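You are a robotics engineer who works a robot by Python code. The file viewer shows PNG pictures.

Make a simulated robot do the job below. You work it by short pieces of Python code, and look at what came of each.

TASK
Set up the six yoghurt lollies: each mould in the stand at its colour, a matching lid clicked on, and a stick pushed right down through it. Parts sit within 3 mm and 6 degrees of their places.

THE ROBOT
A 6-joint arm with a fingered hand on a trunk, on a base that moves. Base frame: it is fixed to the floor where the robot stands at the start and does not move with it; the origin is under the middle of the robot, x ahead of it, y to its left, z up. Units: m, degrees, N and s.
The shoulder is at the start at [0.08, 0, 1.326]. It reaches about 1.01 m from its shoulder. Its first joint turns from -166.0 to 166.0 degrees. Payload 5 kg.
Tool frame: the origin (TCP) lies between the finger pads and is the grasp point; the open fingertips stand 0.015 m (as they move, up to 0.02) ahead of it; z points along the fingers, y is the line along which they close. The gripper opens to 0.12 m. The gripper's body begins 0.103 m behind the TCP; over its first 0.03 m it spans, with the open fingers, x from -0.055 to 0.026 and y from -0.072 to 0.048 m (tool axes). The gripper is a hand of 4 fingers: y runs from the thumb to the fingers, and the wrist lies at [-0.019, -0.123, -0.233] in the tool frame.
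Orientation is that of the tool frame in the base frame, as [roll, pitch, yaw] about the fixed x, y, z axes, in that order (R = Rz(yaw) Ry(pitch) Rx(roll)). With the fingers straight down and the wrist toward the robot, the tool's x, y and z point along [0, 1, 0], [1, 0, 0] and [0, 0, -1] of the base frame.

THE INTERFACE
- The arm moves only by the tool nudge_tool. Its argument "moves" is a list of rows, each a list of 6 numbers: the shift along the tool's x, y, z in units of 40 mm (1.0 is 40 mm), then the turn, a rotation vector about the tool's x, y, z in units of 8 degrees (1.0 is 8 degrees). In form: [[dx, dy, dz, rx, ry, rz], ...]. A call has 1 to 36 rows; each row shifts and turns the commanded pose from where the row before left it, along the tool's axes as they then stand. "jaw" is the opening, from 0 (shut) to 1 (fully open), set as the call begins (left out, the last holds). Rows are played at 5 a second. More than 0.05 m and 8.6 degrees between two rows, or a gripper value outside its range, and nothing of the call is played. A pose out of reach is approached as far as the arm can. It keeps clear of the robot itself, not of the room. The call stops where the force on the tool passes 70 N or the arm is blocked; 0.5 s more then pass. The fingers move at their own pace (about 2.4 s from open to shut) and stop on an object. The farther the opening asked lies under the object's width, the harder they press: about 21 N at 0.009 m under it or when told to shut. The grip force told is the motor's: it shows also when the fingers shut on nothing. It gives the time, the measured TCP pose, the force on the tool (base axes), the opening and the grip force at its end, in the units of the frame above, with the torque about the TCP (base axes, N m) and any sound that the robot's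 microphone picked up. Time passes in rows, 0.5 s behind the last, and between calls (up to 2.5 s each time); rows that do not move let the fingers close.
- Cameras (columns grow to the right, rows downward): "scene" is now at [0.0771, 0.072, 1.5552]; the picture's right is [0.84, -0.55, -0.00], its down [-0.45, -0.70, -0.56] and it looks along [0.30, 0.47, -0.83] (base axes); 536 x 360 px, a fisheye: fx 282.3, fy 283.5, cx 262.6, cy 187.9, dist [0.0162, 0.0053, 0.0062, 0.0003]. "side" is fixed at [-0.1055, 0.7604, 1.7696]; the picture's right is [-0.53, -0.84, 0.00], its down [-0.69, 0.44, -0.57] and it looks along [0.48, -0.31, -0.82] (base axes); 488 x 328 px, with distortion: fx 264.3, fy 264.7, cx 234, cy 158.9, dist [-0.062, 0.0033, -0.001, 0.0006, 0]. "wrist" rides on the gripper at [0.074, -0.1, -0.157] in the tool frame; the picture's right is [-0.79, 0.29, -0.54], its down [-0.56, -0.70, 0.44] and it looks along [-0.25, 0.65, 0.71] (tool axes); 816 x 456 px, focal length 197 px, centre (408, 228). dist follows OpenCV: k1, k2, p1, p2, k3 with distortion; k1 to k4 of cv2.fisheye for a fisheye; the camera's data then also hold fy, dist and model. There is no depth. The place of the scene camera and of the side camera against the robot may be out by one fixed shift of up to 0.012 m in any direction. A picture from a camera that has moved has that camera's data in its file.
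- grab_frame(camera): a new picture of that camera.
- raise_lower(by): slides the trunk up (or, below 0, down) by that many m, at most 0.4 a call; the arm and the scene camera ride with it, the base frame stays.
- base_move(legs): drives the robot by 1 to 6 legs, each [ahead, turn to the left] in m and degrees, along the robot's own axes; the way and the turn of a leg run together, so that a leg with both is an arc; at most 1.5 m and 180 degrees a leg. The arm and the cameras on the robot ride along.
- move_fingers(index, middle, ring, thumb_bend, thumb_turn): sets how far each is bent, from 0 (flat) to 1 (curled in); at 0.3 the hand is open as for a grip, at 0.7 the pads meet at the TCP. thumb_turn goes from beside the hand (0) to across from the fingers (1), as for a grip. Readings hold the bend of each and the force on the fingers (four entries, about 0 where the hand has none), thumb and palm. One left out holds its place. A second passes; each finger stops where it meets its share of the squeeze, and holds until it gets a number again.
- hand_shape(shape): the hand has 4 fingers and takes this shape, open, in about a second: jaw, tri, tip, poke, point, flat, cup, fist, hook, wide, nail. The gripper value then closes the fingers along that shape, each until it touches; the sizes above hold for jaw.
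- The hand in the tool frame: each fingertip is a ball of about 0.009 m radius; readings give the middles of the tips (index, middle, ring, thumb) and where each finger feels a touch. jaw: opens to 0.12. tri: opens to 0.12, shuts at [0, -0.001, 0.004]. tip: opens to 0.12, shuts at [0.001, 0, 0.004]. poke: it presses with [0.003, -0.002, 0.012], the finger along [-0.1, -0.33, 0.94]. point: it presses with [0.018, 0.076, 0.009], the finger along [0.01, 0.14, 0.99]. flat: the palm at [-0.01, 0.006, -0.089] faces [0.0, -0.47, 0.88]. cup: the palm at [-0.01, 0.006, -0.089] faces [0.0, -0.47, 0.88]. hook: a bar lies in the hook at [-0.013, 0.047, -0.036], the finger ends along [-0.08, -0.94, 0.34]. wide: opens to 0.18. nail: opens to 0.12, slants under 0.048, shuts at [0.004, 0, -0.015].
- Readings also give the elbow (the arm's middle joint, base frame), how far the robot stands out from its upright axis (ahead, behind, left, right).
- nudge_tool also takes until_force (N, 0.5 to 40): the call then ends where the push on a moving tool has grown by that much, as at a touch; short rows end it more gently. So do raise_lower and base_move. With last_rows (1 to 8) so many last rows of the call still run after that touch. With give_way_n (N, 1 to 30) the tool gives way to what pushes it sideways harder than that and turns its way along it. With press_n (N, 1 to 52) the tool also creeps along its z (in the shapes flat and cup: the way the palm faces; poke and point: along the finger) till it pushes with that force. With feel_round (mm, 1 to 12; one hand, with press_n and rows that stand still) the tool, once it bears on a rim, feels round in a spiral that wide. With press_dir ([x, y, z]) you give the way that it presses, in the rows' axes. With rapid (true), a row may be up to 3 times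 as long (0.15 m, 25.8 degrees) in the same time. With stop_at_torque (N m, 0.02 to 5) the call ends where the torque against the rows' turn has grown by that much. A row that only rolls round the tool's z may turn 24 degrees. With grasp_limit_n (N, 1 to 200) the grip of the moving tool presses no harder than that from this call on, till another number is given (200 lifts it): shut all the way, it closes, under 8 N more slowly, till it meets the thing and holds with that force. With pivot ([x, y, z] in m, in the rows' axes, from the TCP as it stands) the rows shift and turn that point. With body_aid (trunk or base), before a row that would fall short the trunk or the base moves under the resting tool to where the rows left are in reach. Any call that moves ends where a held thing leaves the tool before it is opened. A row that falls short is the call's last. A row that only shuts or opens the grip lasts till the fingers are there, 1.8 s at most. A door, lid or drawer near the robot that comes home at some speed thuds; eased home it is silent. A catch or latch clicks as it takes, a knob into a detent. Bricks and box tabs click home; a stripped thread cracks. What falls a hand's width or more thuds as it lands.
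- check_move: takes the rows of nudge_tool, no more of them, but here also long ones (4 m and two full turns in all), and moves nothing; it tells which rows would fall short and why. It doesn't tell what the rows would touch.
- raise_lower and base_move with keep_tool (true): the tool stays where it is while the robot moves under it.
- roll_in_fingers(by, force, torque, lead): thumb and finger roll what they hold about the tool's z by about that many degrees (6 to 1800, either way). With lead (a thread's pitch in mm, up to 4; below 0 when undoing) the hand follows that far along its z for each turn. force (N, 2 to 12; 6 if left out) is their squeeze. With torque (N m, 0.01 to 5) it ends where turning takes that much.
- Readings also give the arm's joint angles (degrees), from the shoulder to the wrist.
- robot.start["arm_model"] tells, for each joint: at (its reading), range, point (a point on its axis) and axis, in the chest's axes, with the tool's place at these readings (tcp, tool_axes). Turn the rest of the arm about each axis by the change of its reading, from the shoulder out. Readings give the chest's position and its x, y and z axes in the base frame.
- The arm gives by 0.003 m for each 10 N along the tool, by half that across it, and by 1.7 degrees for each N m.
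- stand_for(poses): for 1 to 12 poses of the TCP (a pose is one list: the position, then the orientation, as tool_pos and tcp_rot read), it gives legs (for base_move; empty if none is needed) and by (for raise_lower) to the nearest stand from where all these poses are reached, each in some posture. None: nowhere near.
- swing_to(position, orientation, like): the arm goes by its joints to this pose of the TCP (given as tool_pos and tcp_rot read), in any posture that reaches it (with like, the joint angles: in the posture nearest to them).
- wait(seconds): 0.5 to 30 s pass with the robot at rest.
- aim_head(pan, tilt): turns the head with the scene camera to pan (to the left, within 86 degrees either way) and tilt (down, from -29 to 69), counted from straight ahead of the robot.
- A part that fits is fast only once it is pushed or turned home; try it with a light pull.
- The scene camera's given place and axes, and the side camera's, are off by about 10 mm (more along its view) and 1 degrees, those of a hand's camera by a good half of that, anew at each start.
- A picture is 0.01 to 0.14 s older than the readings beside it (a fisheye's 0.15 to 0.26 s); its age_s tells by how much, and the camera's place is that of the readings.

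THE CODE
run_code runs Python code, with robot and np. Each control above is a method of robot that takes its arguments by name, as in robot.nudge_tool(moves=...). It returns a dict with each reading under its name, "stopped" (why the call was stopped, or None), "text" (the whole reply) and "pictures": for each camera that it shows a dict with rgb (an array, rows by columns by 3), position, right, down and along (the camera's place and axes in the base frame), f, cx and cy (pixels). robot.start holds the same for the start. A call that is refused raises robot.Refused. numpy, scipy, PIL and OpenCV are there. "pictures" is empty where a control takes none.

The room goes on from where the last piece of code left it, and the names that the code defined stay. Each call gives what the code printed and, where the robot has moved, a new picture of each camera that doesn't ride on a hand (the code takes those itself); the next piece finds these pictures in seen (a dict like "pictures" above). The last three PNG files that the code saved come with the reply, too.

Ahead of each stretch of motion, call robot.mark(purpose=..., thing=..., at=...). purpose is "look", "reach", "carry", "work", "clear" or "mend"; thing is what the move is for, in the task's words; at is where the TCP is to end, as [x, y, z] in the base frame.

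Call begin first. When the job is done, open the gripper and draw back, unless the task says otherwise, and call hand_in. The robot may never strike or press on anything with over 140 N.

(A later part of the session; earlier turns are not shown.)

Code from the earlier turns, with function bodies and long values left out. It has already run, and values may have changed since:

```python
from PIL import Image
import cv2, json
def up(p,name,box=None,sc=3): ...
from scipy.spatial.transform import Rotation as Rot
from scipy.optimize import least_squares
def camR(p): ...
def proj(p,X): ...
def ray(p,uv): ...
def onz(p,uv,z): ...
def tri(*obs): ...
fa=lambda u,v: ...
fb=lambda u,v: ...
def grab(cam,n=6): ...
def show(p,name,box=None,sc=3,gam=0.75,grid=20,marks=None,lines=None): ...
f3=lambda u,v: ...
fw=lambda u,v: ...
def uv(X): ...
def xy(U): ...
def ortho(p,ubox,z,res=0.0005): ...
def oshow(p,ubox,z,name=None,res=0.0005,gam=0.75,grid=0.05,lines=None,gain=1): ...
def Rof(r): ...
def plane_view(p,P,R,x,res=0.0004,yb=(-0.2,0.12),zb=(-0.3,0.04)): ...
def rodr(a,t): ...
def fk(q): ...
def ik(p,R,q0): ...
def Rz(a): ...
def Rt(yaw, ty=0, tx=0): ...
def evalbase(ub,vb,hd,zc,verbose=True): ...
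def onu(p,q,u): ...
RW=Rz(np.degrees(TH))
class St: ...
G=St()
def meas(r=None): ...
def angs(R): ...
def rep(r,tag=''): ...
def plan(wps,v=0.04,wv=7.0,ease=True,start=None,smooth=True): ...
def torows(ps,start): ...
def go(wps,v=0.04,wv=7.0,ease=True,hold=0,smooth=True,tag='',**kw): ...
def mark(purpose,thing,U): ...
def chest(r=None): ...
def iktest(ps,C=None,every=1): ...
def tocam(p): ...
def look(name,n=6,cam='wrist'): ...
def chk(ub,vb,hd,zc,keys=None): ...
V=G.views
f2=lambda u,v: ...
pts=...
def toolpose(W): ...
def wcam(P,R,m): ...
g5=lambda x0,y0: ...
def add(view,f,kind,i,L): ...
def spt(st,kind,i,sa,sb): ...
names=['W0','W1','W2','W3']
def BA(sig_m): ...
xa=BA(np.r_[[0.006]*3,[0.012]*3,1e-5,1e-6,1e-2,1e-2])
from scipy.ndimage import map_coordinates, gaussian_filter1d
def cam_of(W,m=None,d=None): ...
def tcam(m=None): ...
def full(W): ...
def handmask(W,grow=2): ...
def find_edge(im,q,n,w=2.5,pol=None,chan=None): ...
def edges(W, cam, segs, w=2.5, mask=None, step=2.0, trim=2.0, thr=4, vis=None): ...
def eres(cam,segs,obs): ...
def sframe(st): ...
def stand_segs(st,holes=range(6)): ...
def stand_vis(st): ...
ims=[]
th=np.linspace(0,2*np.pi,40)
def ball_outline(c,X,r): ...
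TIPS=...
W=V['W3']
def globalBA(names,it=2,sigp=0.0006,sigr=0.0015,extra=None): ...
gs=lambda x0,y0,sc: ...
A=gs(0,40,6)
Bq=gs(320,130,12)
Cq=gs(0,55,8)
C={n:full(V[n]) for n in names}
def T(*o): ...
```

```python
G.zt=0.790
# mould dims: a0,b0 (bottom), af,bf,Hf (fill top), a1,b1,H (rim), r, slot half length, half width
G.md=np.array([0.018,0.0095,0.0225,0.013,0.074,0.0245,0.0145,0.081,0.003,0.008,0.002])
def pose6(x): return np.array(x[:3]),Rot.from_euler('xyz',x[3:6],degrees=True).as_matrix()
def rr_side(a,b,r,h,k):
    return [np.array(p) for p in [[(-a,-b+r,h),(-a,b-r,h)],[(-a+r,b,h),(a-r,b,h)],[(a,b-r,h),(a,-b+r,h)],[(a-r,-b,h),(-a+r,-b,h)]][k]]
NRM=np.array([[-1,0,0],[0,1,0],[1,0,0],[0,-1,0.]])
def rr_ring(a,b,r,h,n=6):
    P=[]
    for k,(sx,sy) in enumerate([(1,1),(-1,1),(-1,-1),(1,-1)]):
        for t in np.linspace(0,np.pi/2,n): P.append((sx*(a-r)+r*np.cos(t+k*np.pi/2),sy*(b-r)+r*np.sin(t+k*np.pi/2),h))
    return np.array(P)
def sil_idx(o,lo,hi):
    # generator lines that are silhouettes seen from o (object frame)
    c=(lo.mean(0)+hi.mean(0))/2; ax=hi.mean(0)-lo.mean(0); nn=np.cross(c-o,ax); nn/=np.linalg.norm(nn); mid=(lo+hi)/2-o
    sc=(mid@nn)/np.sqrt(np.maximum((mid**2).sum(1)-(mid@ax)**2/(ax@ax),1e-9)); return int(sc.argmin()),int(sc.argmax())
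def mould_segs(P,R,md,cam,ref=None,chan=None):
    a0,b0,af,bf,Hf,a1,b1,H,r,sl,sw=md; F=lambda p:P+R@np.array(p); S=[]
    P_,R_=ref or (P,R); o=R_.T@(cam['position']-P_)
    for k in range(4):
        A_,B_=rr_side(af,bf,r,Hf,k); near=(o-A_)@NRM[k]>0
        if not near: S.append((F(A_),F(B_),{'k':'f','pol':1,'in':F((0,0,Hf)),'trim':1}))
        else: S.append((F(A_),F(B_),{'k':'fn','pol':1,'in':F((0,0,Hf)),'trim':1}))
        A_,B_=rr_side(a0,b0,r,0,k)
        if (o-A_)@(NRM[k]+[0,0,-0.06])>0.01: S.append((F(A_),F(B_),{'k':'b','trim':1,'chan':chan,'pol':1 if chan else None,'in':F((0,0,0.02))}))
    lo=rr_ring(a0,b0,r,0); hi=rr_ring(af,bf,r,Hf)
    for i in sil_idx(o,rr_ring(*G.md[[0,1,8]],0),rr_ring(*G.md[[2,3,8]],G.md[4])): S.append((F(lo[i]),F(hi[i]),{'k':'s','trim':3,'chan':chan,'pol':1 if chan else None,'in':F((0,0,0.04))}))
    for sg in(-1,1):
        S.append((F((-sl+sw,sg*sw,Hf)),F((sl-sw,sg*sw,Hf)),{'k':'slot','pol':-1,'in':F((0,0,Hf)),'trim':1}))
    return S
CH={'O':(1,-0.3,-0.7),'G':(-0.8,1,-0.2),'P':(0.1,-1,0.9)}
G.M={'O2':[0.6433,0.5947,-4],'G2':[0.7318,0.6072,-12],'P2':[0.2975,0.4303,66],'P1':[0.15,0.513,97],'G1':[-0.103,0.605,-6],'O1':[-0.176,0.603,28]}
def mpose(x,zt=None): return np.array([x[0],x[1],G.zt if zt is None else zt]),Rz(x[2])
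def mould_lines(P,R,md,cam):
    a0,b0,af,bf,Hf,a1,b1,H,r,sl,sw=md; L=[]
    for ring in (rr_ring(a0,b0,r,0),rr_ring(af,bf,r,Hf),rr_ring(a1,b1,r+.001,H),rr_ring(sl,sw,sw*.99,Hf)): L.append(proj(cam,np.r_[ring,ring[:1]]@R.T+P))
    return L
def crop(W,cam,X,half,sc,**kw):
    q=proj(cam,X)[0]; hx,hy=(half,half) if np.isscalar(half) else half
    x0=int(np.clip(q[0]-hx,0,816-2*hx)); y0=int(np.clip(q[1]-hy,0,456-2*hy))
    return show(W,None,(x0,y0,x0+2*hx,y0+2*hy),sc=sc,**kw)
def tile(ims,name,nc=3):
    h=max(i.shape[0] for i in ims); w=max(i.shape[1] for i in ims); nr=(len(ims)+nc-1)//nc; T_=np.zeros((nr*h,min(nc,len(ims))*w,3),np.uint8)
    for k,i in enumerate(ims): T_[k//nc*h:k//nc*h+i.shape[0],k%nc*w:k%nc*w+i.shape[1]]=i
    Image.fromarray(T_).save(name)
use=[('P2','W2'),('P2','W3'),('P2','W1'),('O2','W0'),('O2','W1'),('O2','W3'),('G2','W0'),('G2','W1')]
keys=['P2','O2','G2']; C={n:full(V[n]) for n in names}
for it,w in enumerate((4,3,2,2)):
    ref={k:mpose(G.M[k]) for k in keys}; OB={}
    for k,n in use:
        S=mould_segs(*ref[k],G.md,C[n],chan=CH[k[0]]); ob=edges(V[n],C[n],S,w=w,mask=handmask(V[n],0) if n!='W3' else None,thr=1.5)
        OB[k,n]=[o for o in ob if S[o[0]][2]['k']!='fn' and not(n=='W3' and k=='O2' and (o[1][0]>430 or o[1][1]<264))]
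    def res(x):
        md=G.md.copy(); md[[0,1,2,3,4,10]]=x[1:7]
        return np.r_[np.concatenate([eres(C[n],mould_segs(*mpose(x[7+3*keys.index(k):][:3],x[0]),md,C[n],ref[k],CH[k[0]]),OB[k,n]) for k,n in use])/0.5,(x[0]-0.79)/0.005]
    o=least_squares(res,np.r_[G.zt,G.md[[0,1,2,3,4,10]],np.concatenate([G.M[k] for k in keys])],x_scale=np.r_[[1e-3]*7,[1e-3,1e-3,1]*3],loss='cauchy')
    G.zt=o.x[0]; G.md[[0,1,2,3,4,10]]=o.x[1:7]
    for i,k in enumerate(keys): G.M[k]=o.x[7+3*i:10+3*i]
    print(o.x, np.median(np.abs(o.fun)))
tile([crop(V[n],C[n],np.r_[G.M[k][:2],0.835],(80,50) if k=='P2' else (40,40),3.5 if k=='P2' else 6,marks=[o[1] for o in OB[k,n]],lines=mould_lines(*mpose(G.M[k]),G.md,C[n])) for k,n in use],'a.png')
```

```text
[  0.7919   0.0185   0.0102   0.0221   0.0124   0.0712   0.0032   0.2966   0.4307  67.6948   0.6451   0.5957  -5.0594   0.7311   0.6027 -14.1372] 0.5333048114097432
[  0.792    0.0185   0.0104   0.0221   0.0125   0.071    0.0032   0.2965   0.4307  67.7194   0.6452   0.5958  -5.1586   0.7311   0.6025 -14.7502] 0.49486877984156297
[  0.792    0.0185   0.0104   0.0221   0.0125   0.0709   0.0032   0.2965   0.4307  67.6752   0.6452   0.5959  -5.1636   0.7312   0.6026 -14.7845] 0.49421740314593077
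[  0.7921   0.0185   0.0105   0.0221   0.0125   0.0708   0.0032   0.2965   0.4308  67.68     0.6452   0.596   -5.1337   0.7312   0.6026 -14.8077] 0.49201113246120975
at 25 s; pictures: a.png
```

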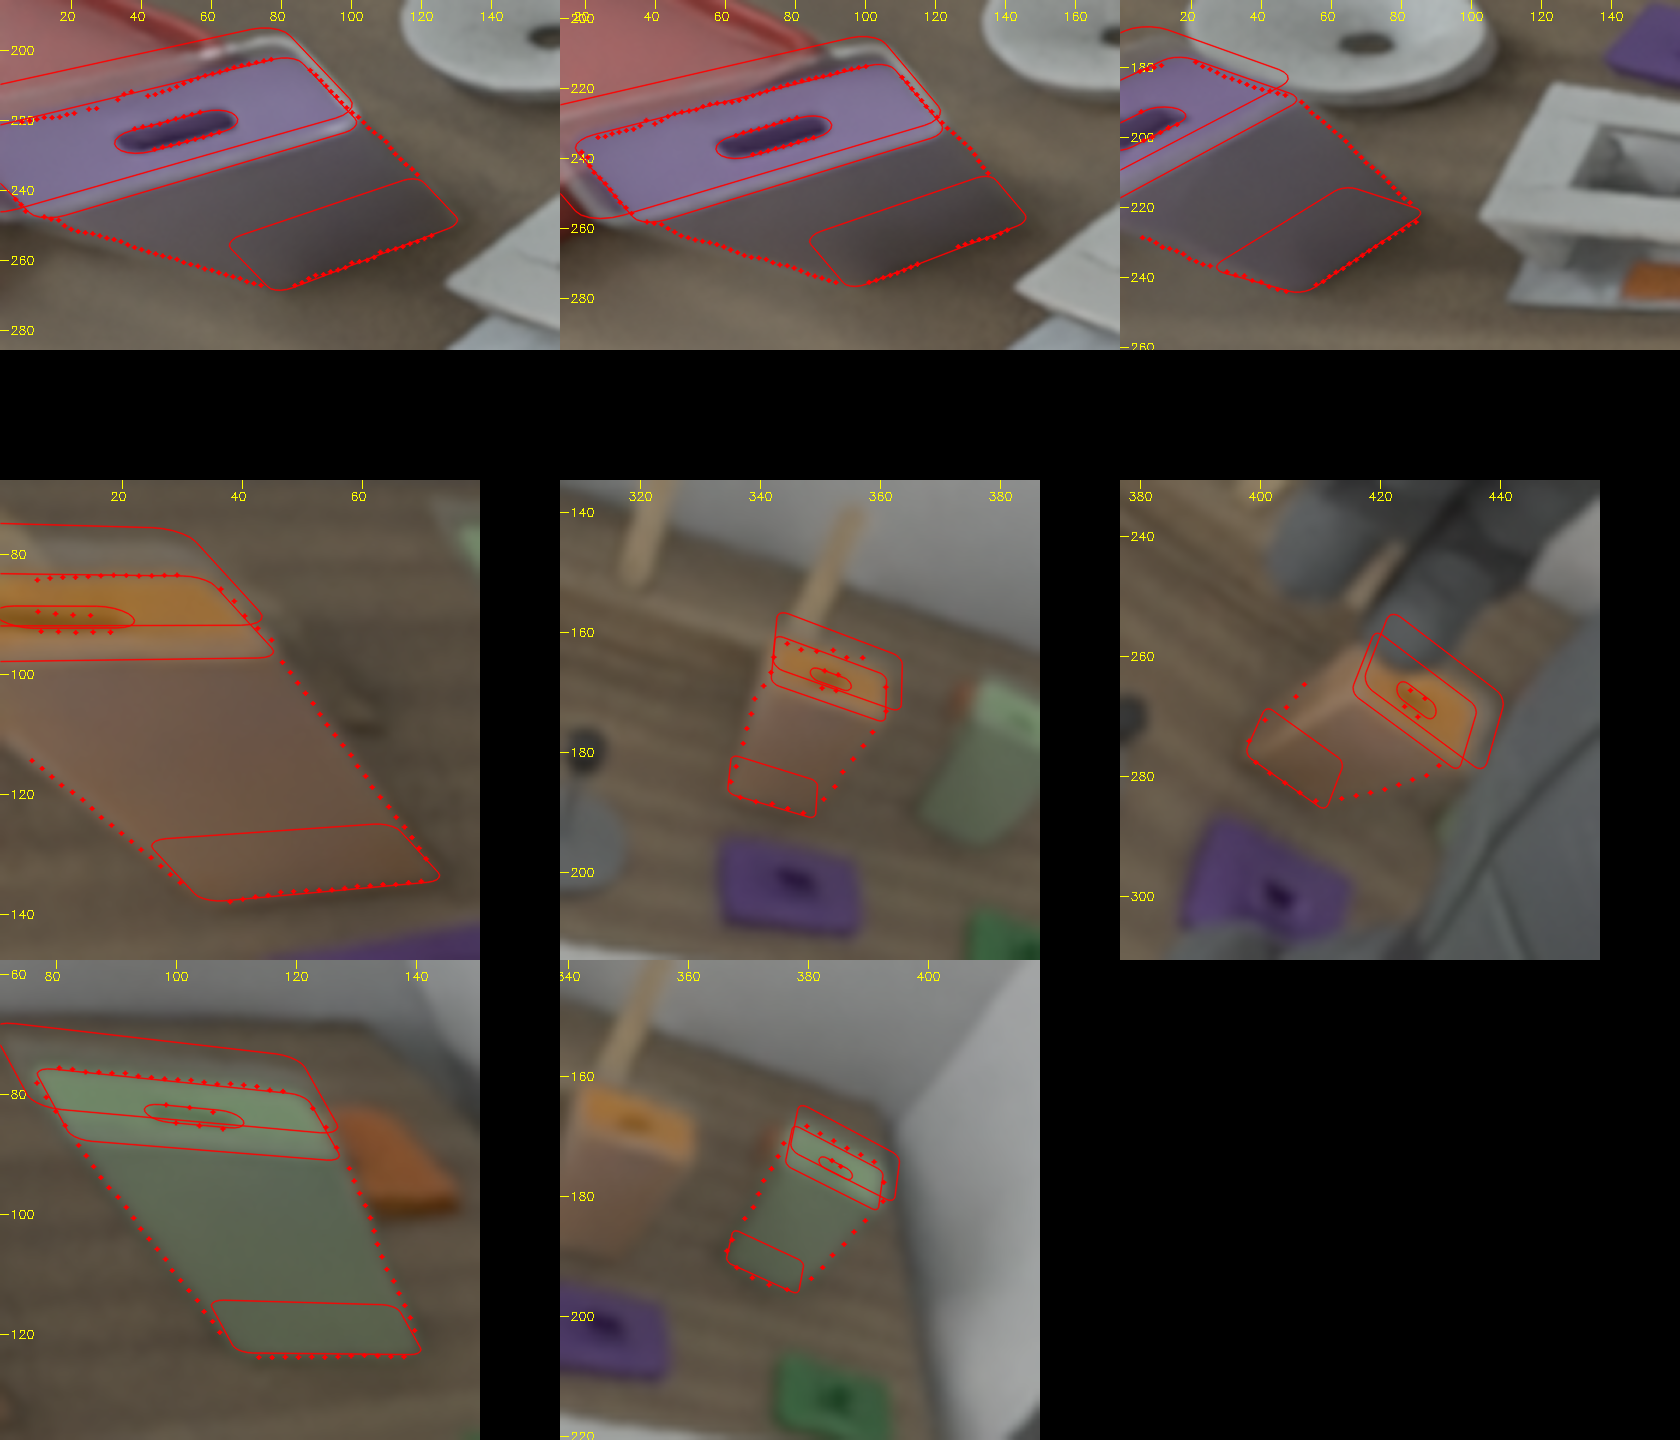

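```python
G.md[5:8]=[0.024,0.0145,0.0765]
C={n:full(V[n]) for n in names}
c=tcam(); c['f32']=V['W3']['f32']; c1=tcam(); c1['f32']=V['W1']['f32']
Image.fromarray(np.hstack([plane_view(c,np.zeros(3),np.eye(3),0.0107,yb=(-0.1,0.1),zb=(-0.15,0.04),res=0.0003),plane_view(c,np.zeros(3),np.eye(3),0.0,yb=(-0.1,0.1),zb=(-0.15,0.04),res=0.0003)])).save('a.png')
def vview(c,v,ub,zb,res=0.0004,gam=.75,lines=None):
    us=np.arange(*ub,res); zs=np.arange(zb[1],zb[0],-res); U,Z=np.meshgrid(us,zs)
    q=proj(c,np.stack([U,np.full_like(U,v),Z],-1).reshape(-1,3)).reshape(*U.shape,2).astype(np.float32)
    im=cv2.remap(c['f32'],q[...,0],q[...,1],cv2.INTER_CUBIC); im=np.clip(255*(np.clip(im,0,255)/255)**gam,0,255).astype(np.uint8).copy()
    for u in np.arange(np.ceil(ub[0]/.02)*.02,ub[1],.02):
        a=int(round((u-ub[0])/res)); cv2.line(im,(a,0),(a,8),(255,255,0),1); cv2.putText(im,'%d'%round(u*1000),(a-12,20),0,0.4,(255,255,0),1)
    for z in np.arange(np.ceil(zb[0]/.02)*.02,zb[1],.02):
        a=int(round((zb[1]-z)/res)); cv2.line(im,(0,a),(8,a),(255,255,0),1); cv2.putText(im,'%d'%round(z*1000),(10,a+4),0,0.4,(255,255,0),1)
    if lines is not None:
        for L in lines:
            P=[(int(round((q[0]-ub[0])/res*16)),int(round((zb[1]-q[1])/res*16))) for q in L]
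            for a,b in zip(P[:-1],P[1:]): cv2.line(im,a,b,(255,0,0),1,cv2.LINE_AA,4)
    return im
Image.fromarray(np.vstack([vview(C[n],0.662,(0.26,0.80),(0.79,0.92),res=0.00035) for n in('W1','W2','W3')])).save('b.png')
for k in('s1','s2','s3','s1b','knob','pin','lP2'): print(k,T(*pts[k].items()))
```

```text
s1 (array([0.3127, 0.6529, 0.9007]), array([0.4, 0.4, 0.8]))
s2 (array([0.3796, 0.6495, 0.9037]), array([1.1, 0.2, 1.1]))
s3 (array([0.443 , 0.66  , 0.8925]), array([1. , 0.6, 1.2]))
s1b (array([0.3082, 0.6649, 0.8174]), array([0.6, 1.2, 0.6]))
knob (array([0.4648, 0.5795, 0.8171]), array([0.6, 0.3, 0.3]))
pin (array([0.5638, 0.5481, 0.8482]), array([0.1, 0.4, 0.4]))
lP2 (array([0.6496, 0.5448, 0.8012]), array([1.4, 0.9, 1.2, 1.1]))
at 25 s; pictures: a.png, b.png
```

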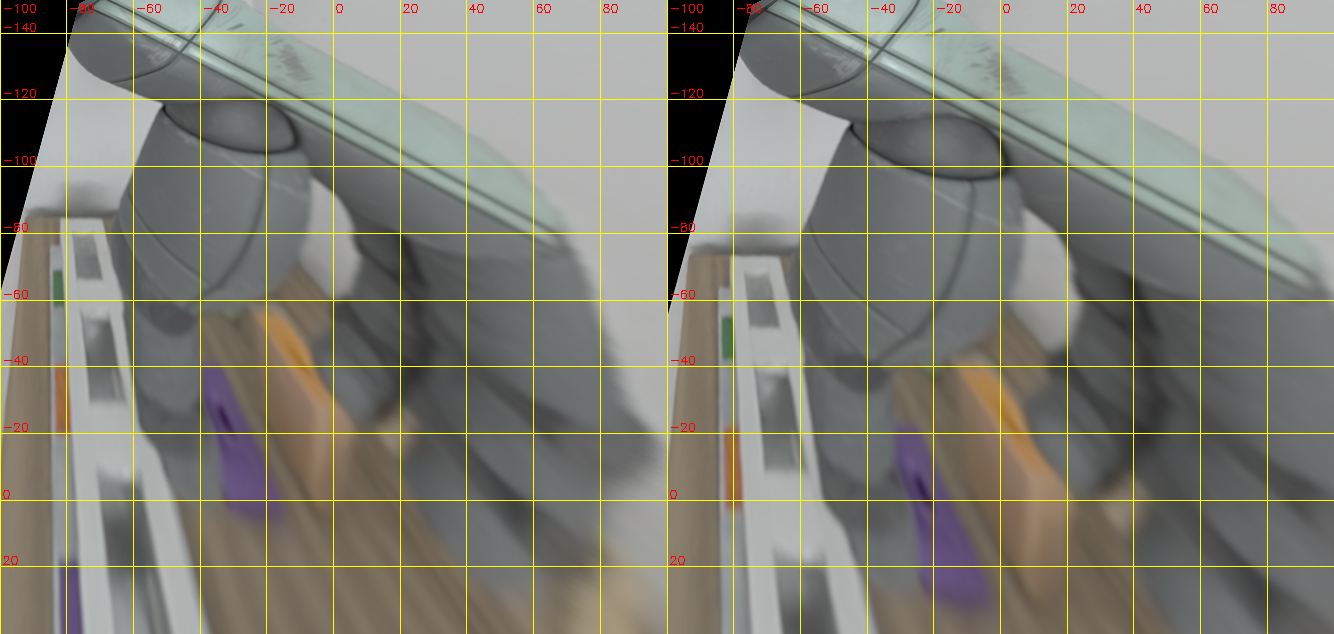

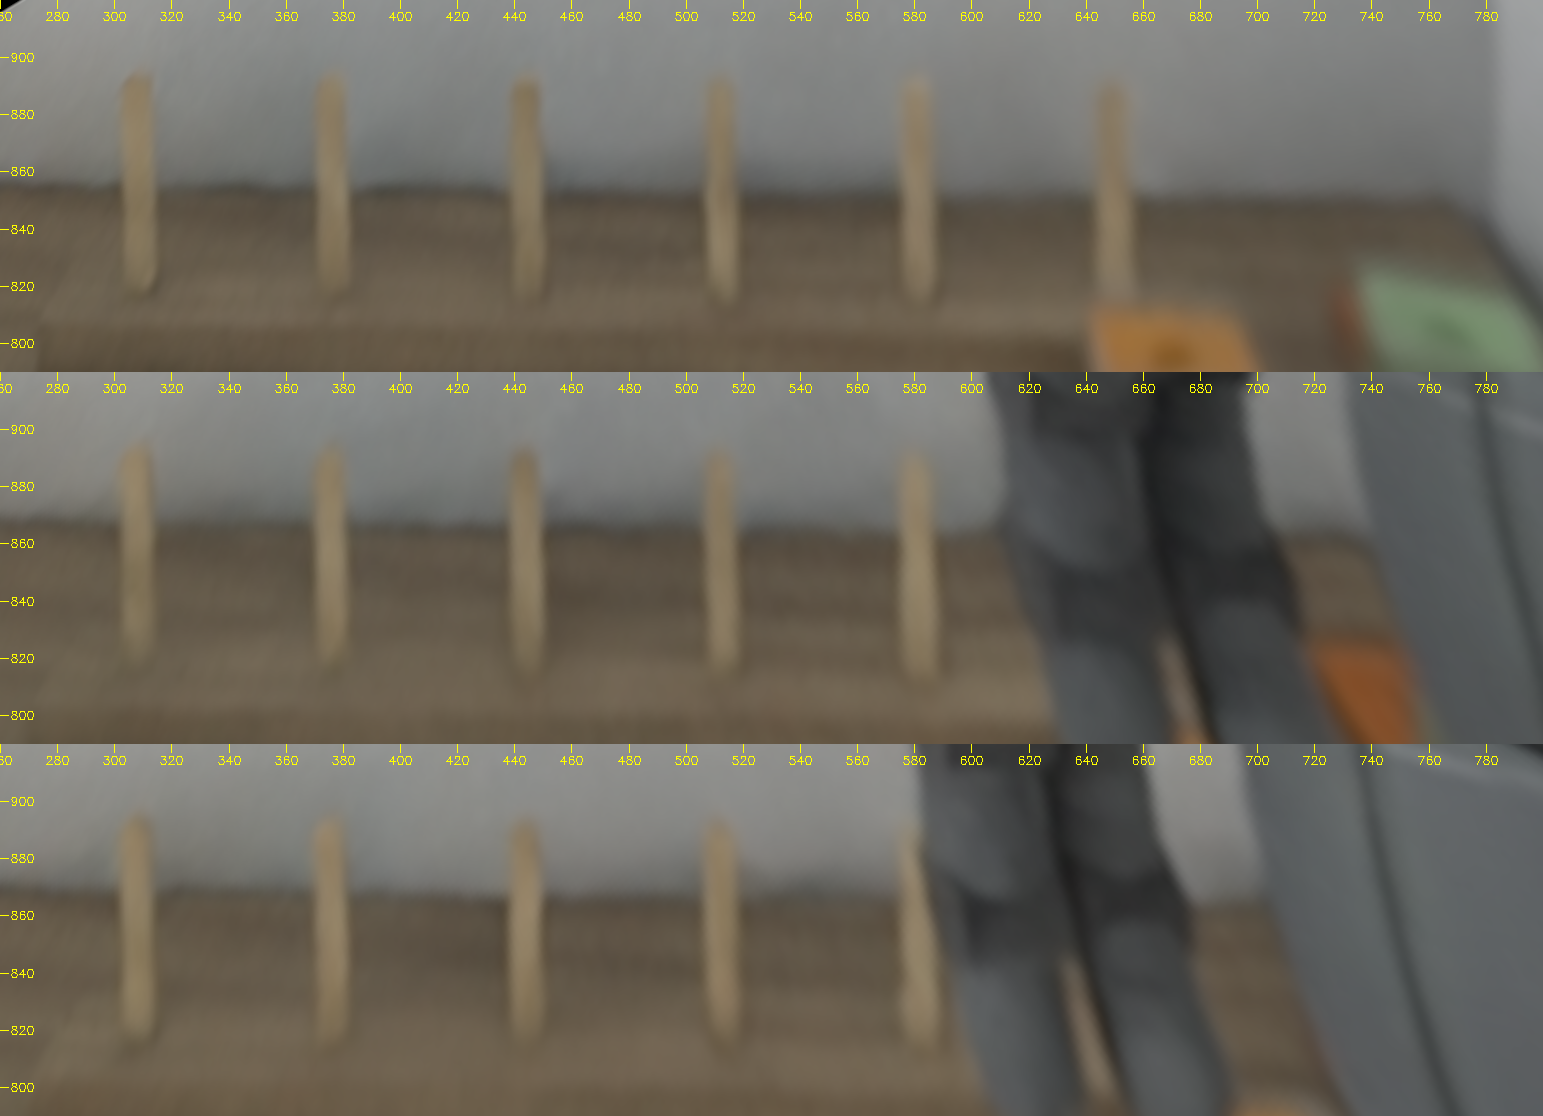

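```python
D=look('D3',8,'side'); S=look('S3',8,'scene'); P,R=meas()
def pv(p,P,R,x):
    im=plane_view(p,P,R,x,yb=(-0.2,0.12),zb=(-0.3,0.04),res=0.0004); return im
Image.fromarray(np.hstack([pv(D,P,R,0.0),pv(V['D1'],*V['D1']['tool'],0.0)])).save('a.png')
show(V['W3'],'b.png',(390,170,490,270),sc=10,gam=.5,grid=10)
print(V['W3']['tips'])
```

```text
[[ 0.0107  0.0363  0.005 ]
 [-0.0115  0.0347  0.0048]
 [-0.0329 -0.0077 -0.0651]
 [ 0.     -0.0367  0.0048]]
at 25 s; pictures: a.png, b.png
```

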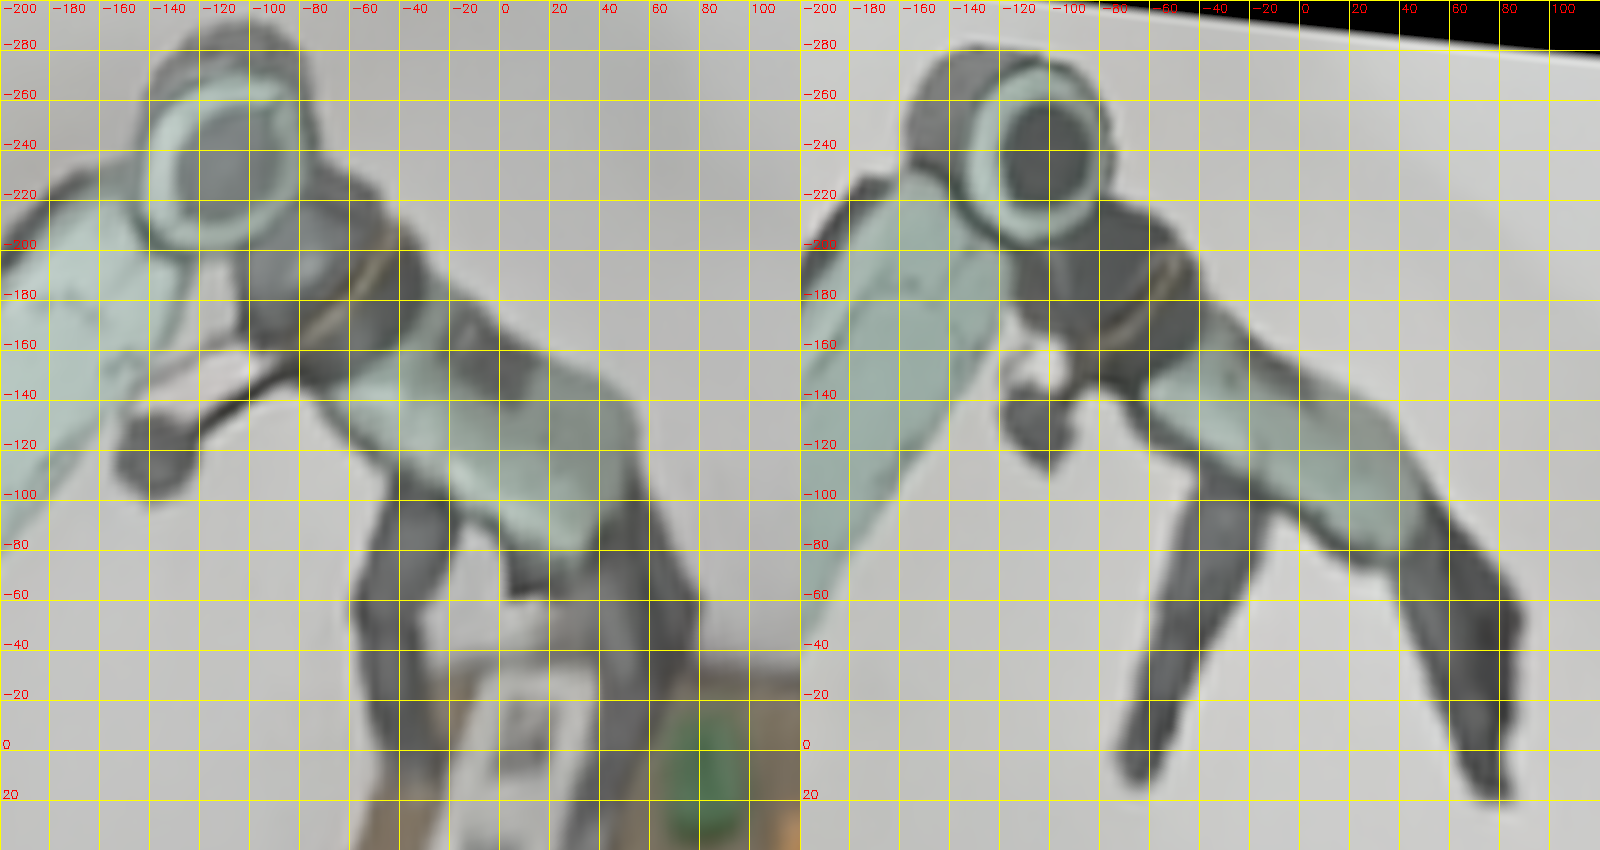

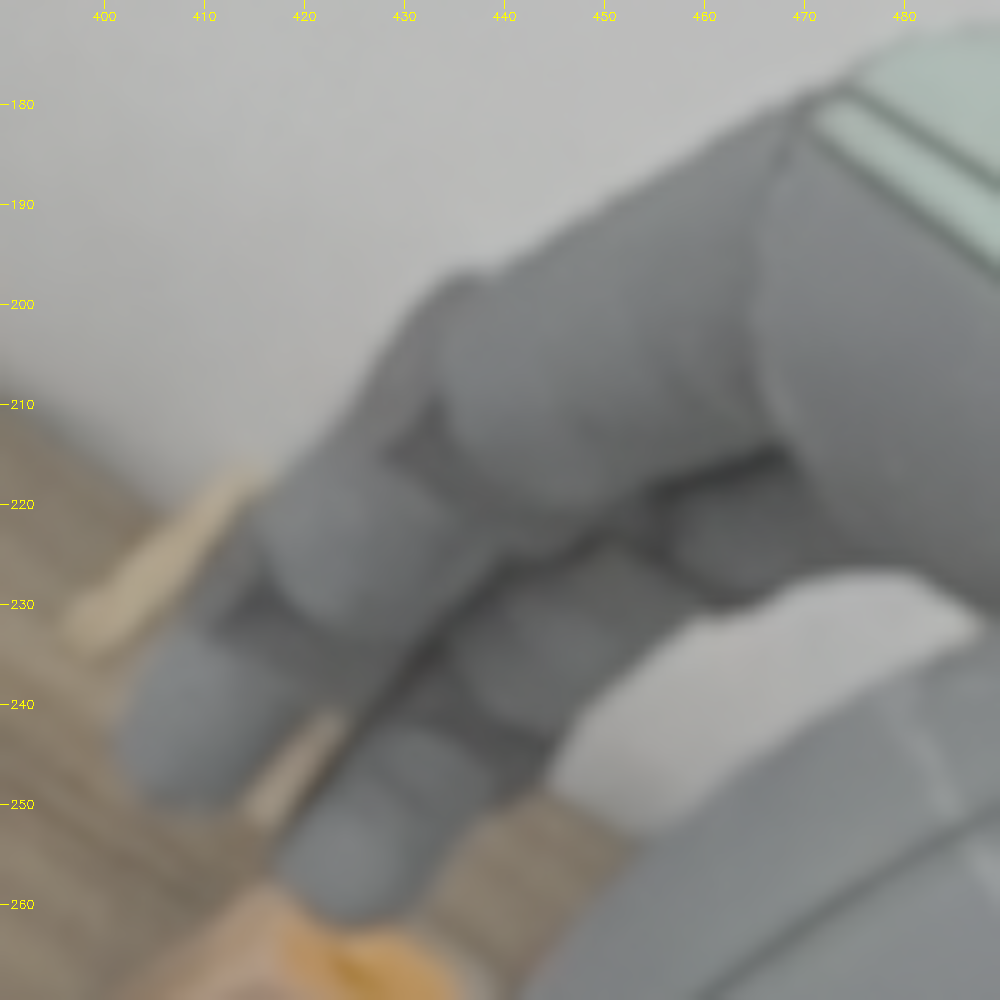

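```python
def gp(c,yaw,ty=0,tx=0,off=(0,0,0.005)):
    R=Rt(yaw,ty,tx); return np.array(c,float)-R@np.array(off),R
def fit_cam(W,holes=None,sigp=0.0006,sigr=0.0015,verbose=True):
    if holes is not None: W['holes']=holes
    M=W['mask'] if 'mask' in W else handmask(W); P,R=toolpose(W); S=stand_segs(G.st,W.get('holes',range(6))); W['d']=np.zeros(6)
    for w in (3,2):
        ob=edges(W,cam_of(W),S,w=w,mask=M,vis=stand_vis(G.st))
        if len(ob)<10: print('stand not seen'); return
        f=lambda d:np.r_[eres(wcam(P+d[:3],Rot.from_rotvec(d[3:]).as_matrix()@R,G.m),S,ob)/0.6,d/np.r_[[sigp]*3,[sigr]*3]]
        o=least_squares(f,W['d'],x_scale=1e-3,loss='soft_l1',f_scale=1.5); W['d']=o.x
    if verbose: print('cam fit n',len(ob),'rms %.2f'%(o.fun[:-6].std()*.6),'d',np.round(o.x*1000,1))
def fit_mould(key,views,x0=None,zt=None,ws=(4,2.5,2),name=None,skip=('fn',)):
    x=np.array(G.M[key] if x0 is None else x0,float); Cs={n:cam_of(V[n]) for n in views}; ch=CH[key[0]]; zt=G.zb if zt is None else zt
    for w in ws:
        ref=mpose(x,zt); OB={}
        for n in views:
            S=mould_segs(*ref,G.md,Cs[n],chan=ch); OB[n]=[o for o in edges(V[n],Cs[n],S,w=w,mask=handmask(V[n],0),thr=1.5) if S[o[0]][2]['k'] not in skip]
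        f=lambda x:np.concatenate([eres(Cs[n],mould_segs(*mpose(x,zt),G.md,Cs[n],ref,ch),OB[n]) for n in views])/0.5
        o=least_squares(f,x,x_scale=[1e-3,1e-3,1],loss='cauchy'); x=o.x
    print(key,x,'n',len(o.fun),'med %.2f px'%(np.median(np.abs(o.fun))*.5))
    if name: tile([crop(V[n],Cs[n],np.r_[x[:2],zt+.045],65,6,marks=[o[1] for o in OB[n]],lines=mould_lines(*mpose(x,zt),G.md,Cs[n])) for n in views],name,2)
    return x
G.zb=G.zt; G.zt=G.zb-0.0012   # zb: bottom of the fill of a mould on the table
P,R=gp([*G.M['O2'][:2],0.8565],90+G.M['O2'][2],0,-10)
mark('reach','orange mould',P)
w=[(P+[0,-0.003,0.04],R)]; ps,rows=plan(w); iktest(ps,every=10)
r=go(w,v=0.035,jaw=0.36,hold=1,tag='preO2')
W=look('W4'); fit_cam(W); x=fit_mould('O2',['W4'],name='a.png'); show(W,'w.png',sc=2,grid=50)
```

```text
0 [0.559 0.494 0.986] [ -2.   6. 125.  20. -98. -25.] 0.0000 elbow [0.41 0.14 1.02]
6 [0.645 0.592 0.901] [  1.  12.  97.  26. -69. -34.] 0.0000 elbow [0.44 0.17 1.04]
preO2 t 26.6 P [0.6441 0.5949 0.899 ] ang [85.1 -0.1 -9.7] F [0.6 0.  0.1] T [-0.    0.01  0.  ] w 0.0439 gf 0.0 q [0.9, 12.5, 0.0, 96.2, 25.7, -69.3, -34.4] zc 1.4259 stop None
    joints allow a turn about the tool's z of [140.0, -140.0]
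    rows 8 meas-cmd mm [-1.   2.8 -2.4] deg [-0.31 -0.07  0.23]
stand not seen
O2 [0.6446 0.5967 1.0986] n 51 med 0.33 px
at 27 s; pictures: scene, side, a.png, w.png
```

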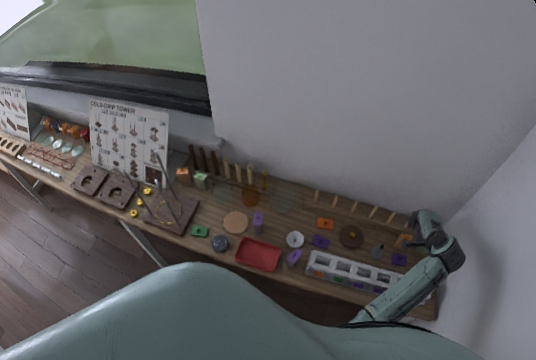

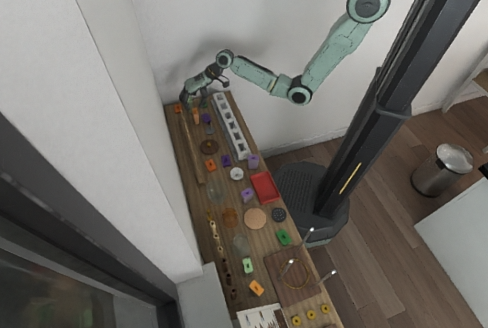

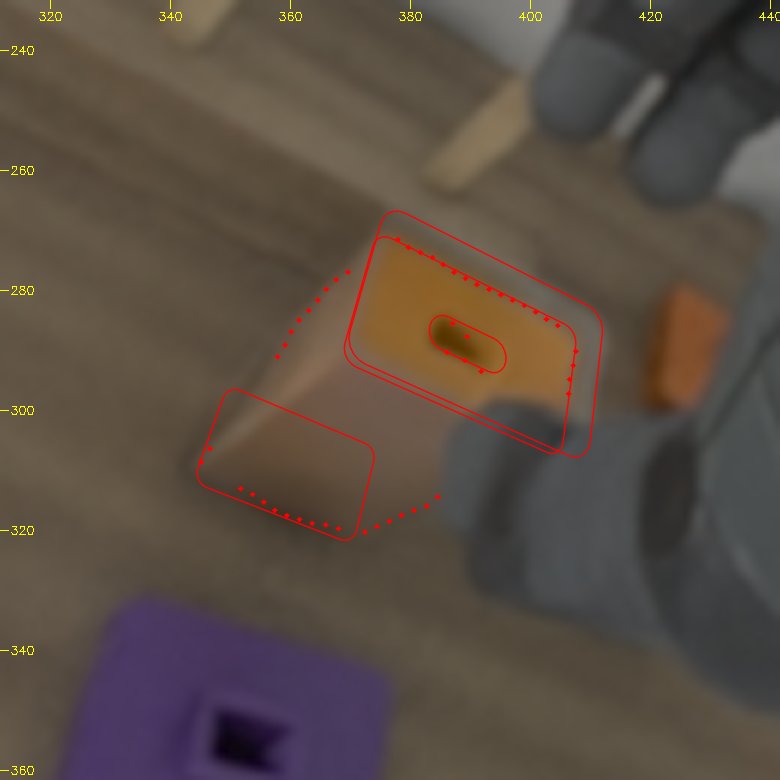

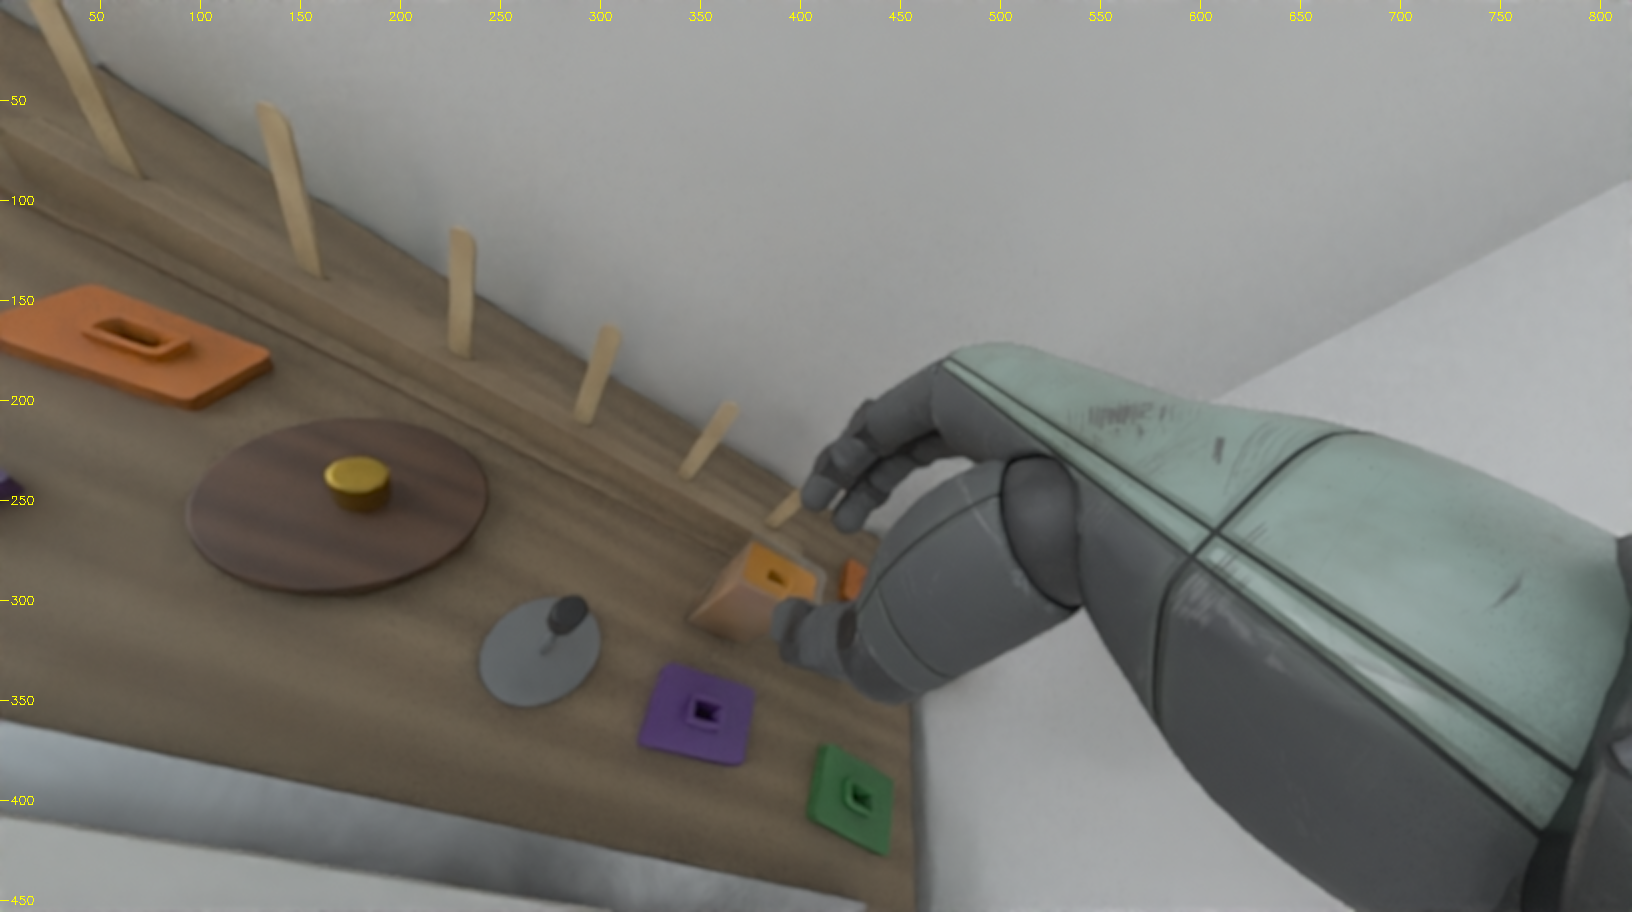

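```python
def truepose(W):
    P,R=toolpose(W); d=W.get('d',np.zeros(6)); return P+d[:3],Rot.from_rotvec(d[3:]).as_matrix()@R
def sync(W):
    P,R=truepose(W); print('sync true-cmd',np.round((P-G.cmd[0])*1000,1),np.round(np.degrees(Rot.from_matrix(R@G.cmd[1].T).as_rotvec()),2)); G.cmd=(P,R)
def still(n=1,tag='',**kw):
    r=rep(robot.nudge_tool(moves=[[0.]*6]*n,**kw),tag); print('    tips',r['fingertips'],'ff',r['finger forces']); return r
sync(W)
G.M['O2']=np.array([0.645,0.5962,-4.0])
P,R=gp([*G.M['O2'][:2],0.8565],90+G.M['O2'][2],0,-10)
r=go([(P,R)],v=0.012,hold=1,tag='downO2'); print(r['finger forces'])
W=look('W5'); x=fit_mould('O2',['W5'],name='a.png')
```

```text
sync true-cmd [-1.1  2.4 -2.4] [-0.37  0.02  0.16]
downO2 t 28.1 P [0.6458 0.5922 0.8649] ang [ 86.   -0.1 -10.5] F [-0.6  0.6  0.1] T [-0.01 -0.01 -0.01] w 0.0439 gf 0.1 q [1.5, 11.4, 0.0, 91.2, 28.4, -63.9, -39.0] zc 1.4259 stop None
    joints allow a turn about the tool's z of [190.0, -140.0]
    rows 7 meas-cmd mm [ 0.9 -3.1  3.5] deg [ 0.49 -0.13  0.  ]
[0.1, 0.1, 0.0, 0.1, 0.0, 0.0]
O2 [ 0.6456  0.5966 -2.7767] n 53 med 0.26 px
at 28 s; pictures: scene, side, a.png
```

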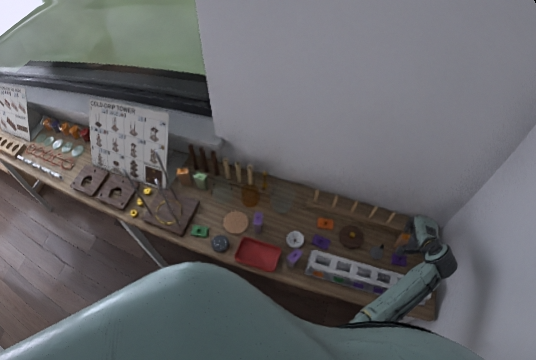

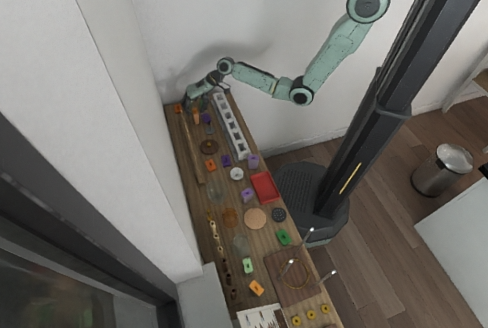

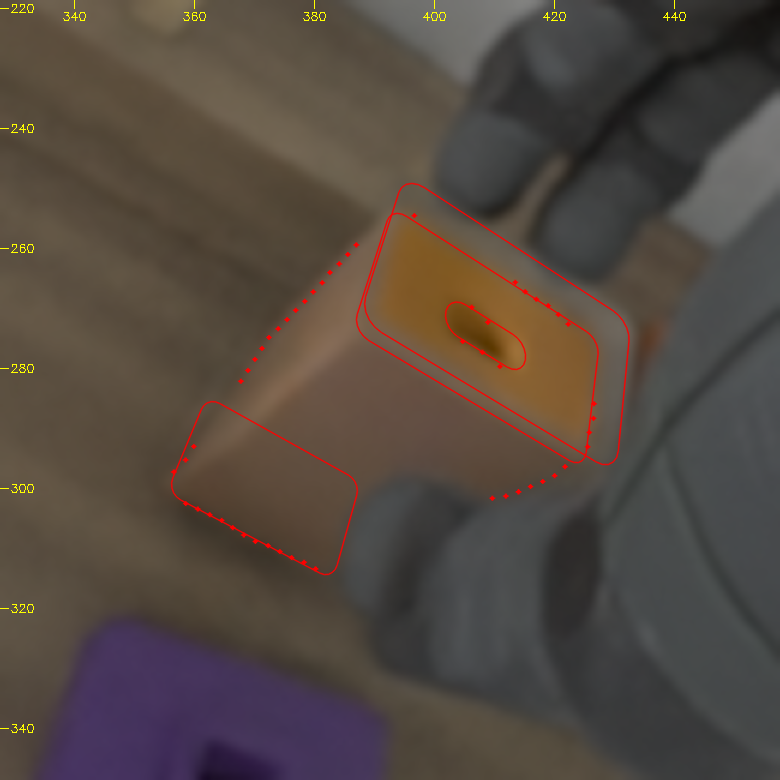

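```python
t=robot.check_move(moves=[[0.]*6]); print(t)
P,R=meas(); print((np.array(G.r['fingertips'])@R.T+P)@RW.T)
P,R=G.cmd; print((np.array(G.r['fingertips'])@R.T+P)@RW.T)
print(truepose(W)[0],G.cmd[0])
print(G.r['text'])
```

```text
{'stopped': None, 'text': 'every row is in reach\nfingertips at the last pose, as now bent (base frame): [[0.765, 0.459, 0.864], [0.786, 0.453, 0.865], [0.792, 0.398, 0.927], [0.757, 0.398, 0.855]]', 'every row is in reach': '', 'fingertips at the last pose, as now bent (base frame)': [[0.765, 0.459, 0.864], [0.786, 0.453, 0.865], [0.792, 0.398, 0.927], [0.757, 0.398, 0.855]], 'pictures': {}}
[[0.7652 0.4575 0.8658]
 [0.7865 0.4517 0.8661]
 [0.7918 0.3957 0.9286]
 [0.7571 0.3968 0.857 ]]
[[0.7651 0.4607 0.862 ]
 [0.7864 0.455  0.8623]
 [0.792  0.3994 0.9253]
 [0.7569 0.3999 0.8538]]
[0.6456 0.5931 0.8646] [0.6449 0.5953 0.8614]
t: 28.1
tool_pos: [0.7662, 0.4251, 0.8649]
tcp_rot: [169.5, 0.1, 162.5]
ft_force: [-0.4, 0.7, 0.1]
ft_torque: [-0.01, -0.01, -0.01]
grip_width: 0.0439
grip_force: 0.1
shape: tri
bend: [0.56, 0.56, 0.95, 0.56, 1.0]
finger forces: [0.1, 0.1, 0.0, 0.1, 0.0, 0.0]
fingertips: [[0.0107, 0.0302, 0.0047], [-0.0114, 0.0312, 0.0046], [-0.0334, -0.0084, -0.0663], [0.0002, -0.0307, 0.0023]]
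joint angles: [1.5, 11.4, 0.0, 91.2, 28.4, -63.9, -39.0]
elbow: [0.4644, 0.0595, 1.0352]
joints allow a turn about the tool's z of: [190.0, -140.0]
trunk travel left (down, up): [-0.705, 0.135]
robot x, y, heading: [0.304, -0.0595, 38.5]
stands out: [0.732, 0.296, 0.338, 0.338]
chest position: [0.3062, -0.0616, 1.4259]
chest axes: [[0.7826, 0.6225, 0.0], [-0.6225, 0.7826, 0.0001], [0.0, 0.0, 1.0]]
head pan, tilt: [56.9, 56.1]
at 28 s; pictures: scene, side
```

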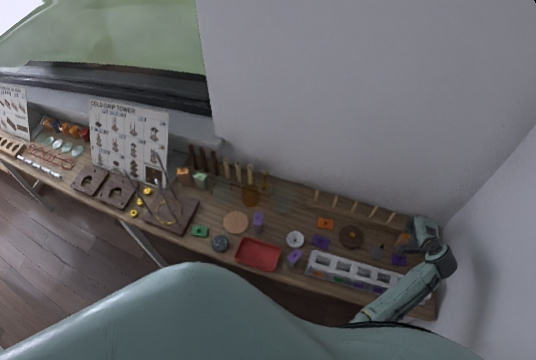

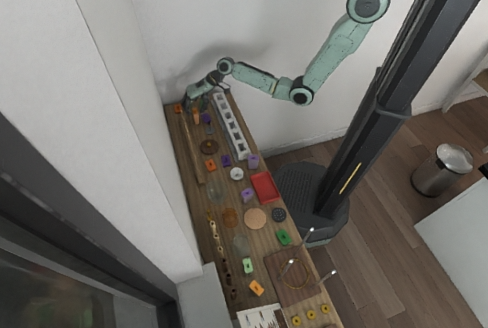

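```python
import time
KEY='fingertips at the last pose, as now bent (base frame)'
def cmd_query(nd=5):
    q=lambda rows:np.array(robot.check_move(moves=rows)[KEY])@RW
    # orientation from long shifts, position from the tips with dither
    ax=[(q([list(np.r_[10*e,0,0,0])])-q([list(np.r_[-10*e,0,0,0])])).mean(0)/0.8 for e in np.eye(3)]
    U_,_,Vt=np.linalg.svd(np.array(ax).T); R=U_@Vt
    rng=np.random.default_rng(1); acc=[]
    tips=np.array(G.r['fingertips'])
    for k in range(nd):
        d=R.T@RW.T@(np.ones(3)*(k+.5)/nd*0.001); acc.append(q([list(np.r_[d/0.04,0,0,0])])-R@d)
    T0=np.mean(acc,0)
    return (T0-tips@R.T).mean(0),R,T0-tips@R.T
t0=time.time(); Pq,Rq,al=cmd_query(); print(time.time()-t0,Pq,angs(Rq)); print(al, G.cmd[0]+np.array([1.1,-2.4,2.4])/1000)
G.cmd=(Pq,Rq)
G.M['O2']=np.array([0.6452,0.5963,-3.8])
P,R=gp([*G.M['O2'][:2],0.857],90+G.M['O2'][2],0,-10)
r=go([(P,R)],v=0.012,tag='downO2')
r=still(3,'close',jaw=0.0,grasp_limit_n=12); print(r['text'])
W=look('W6'); x=fit_mould('O2',['W6'],name='a.png'); print(truepose(W)[0]-G.cmd[0])
```

```text
1.160130262374878 [0.6451 0.5937 0.8635] [ 85.9008   0.0702 -10.3836]
[[0.6451 0.5937 0.8633]
 [0.6448 0.5934 0.8642]
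 [0.645  0.5943 0.8634]
 [0.6454 0.5935 0.8629]] [0.646  0.5929 0.8638]
downO2 t 28.8 P [0.6468 0.595  0.8619] ang [ 86.   -0.3 -10. ] F [-1.   0.9  0.5] T [ 0.03 -0.    0.02] w 0.0439 gf 0.0 q [1.2, 11.8, 0.0, 90.7, 27.7, -64.0, -38.7] zc 1.4259 stop None
    joints allow a turn about the tool's z of [190.0, -140.0]
    rows 1 meas-cmd mm [ 1.6 -0.4 -0. ] deg [-0.02 -0.3  -0.2 ]
close t 30.5 P [0.6468 0.595  0.8614] ang [ 86.   -0.3 -10. ] F [ 1.4 -0.3  0.2] T [-0.02  0.03  0.04] w 0.0257 gf 12.2 q [1.2, 11.8, 0.0, 90.6, 27.7, -64.0, -38.7] zc 1.4259 stop None
    mean force [0.07, 0.02, 0.31]
    touch [[0.011, 0.0148, 0.0031], [-0.0121, 0.0152, 0.0025], None, [0.0005, -0.0137, 0.004]]
    joints allow a turn about the tool's z of [190.0, -140.0]
    tips [[0.0104, 0.0211, 0.0037], [-0.0123, 0.022, 0.004], [-0.0331, -0.008, -0.072], [-0.0002, -0.0211, 0.003]] ff [5.0, 4.9, 0.1, 0.0, 10.0, 0.0]
t: 30.5
tool_pos: [0.7678, 0.4276, 0.8614]
tcp_rot: [170.0, 0.3, 162.5]
ft_force: [1.3, -0.6, 0.2]
mean force: [0.07, 0.02, 0.31]
ft_torque: [-0.01, 0.03, 0.04]
grip_width: 0.0257
grip_force: 12.2
shape: tri
bend: [0.62, 0.62, 0.99, 0.62, 1.0]
finger forces: [5.0, 4.9, 0.1, 0.0, 10.0, 0.0]
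fingertips: [[0.0104, 0.0211, 0.0037], [-0.0123, 0.022, 0.004], [-0.0331, -0.008, -0.072], [-0.0002, -0.0211, 0.003]]
touch: [[0.011, 0.0148, 0.0031], [-0.0121, 0.0152, 0.0025], -, [0.0005, -0.0137, 0.004]]
joint angles: [1.2, 11.8, 0.0, 90.6, 27.7, -64.0, -38.7]
elbow: [0.4653, 0.0589, 1.0352]
joints allow a turn about the tool's z of: [190.0, -140.0]
trunk travel left (down, up): [-0.705, 0.135]
robot x, y, heading: [0.304, -0.0595, 38.5]
stands out: [0.729, 0.296, 0.338, 0.338]
chest position: [0.3062, -0.0614, 1.4259]
chest axes: [[0.7826, 0.6225, -0.0001], [-0.6225, 0.7826, 0.0], [0.0001, 0.0001, 1.0]]
head pan, tilt: [56.9, 56.1]
O2 [ 0.6462  0.5985 -2.9206] n 39 med 0.26 px
[ 0.001  -0.0001 -0.0001]
at 30 s; pictures: scene, side, a.png
```

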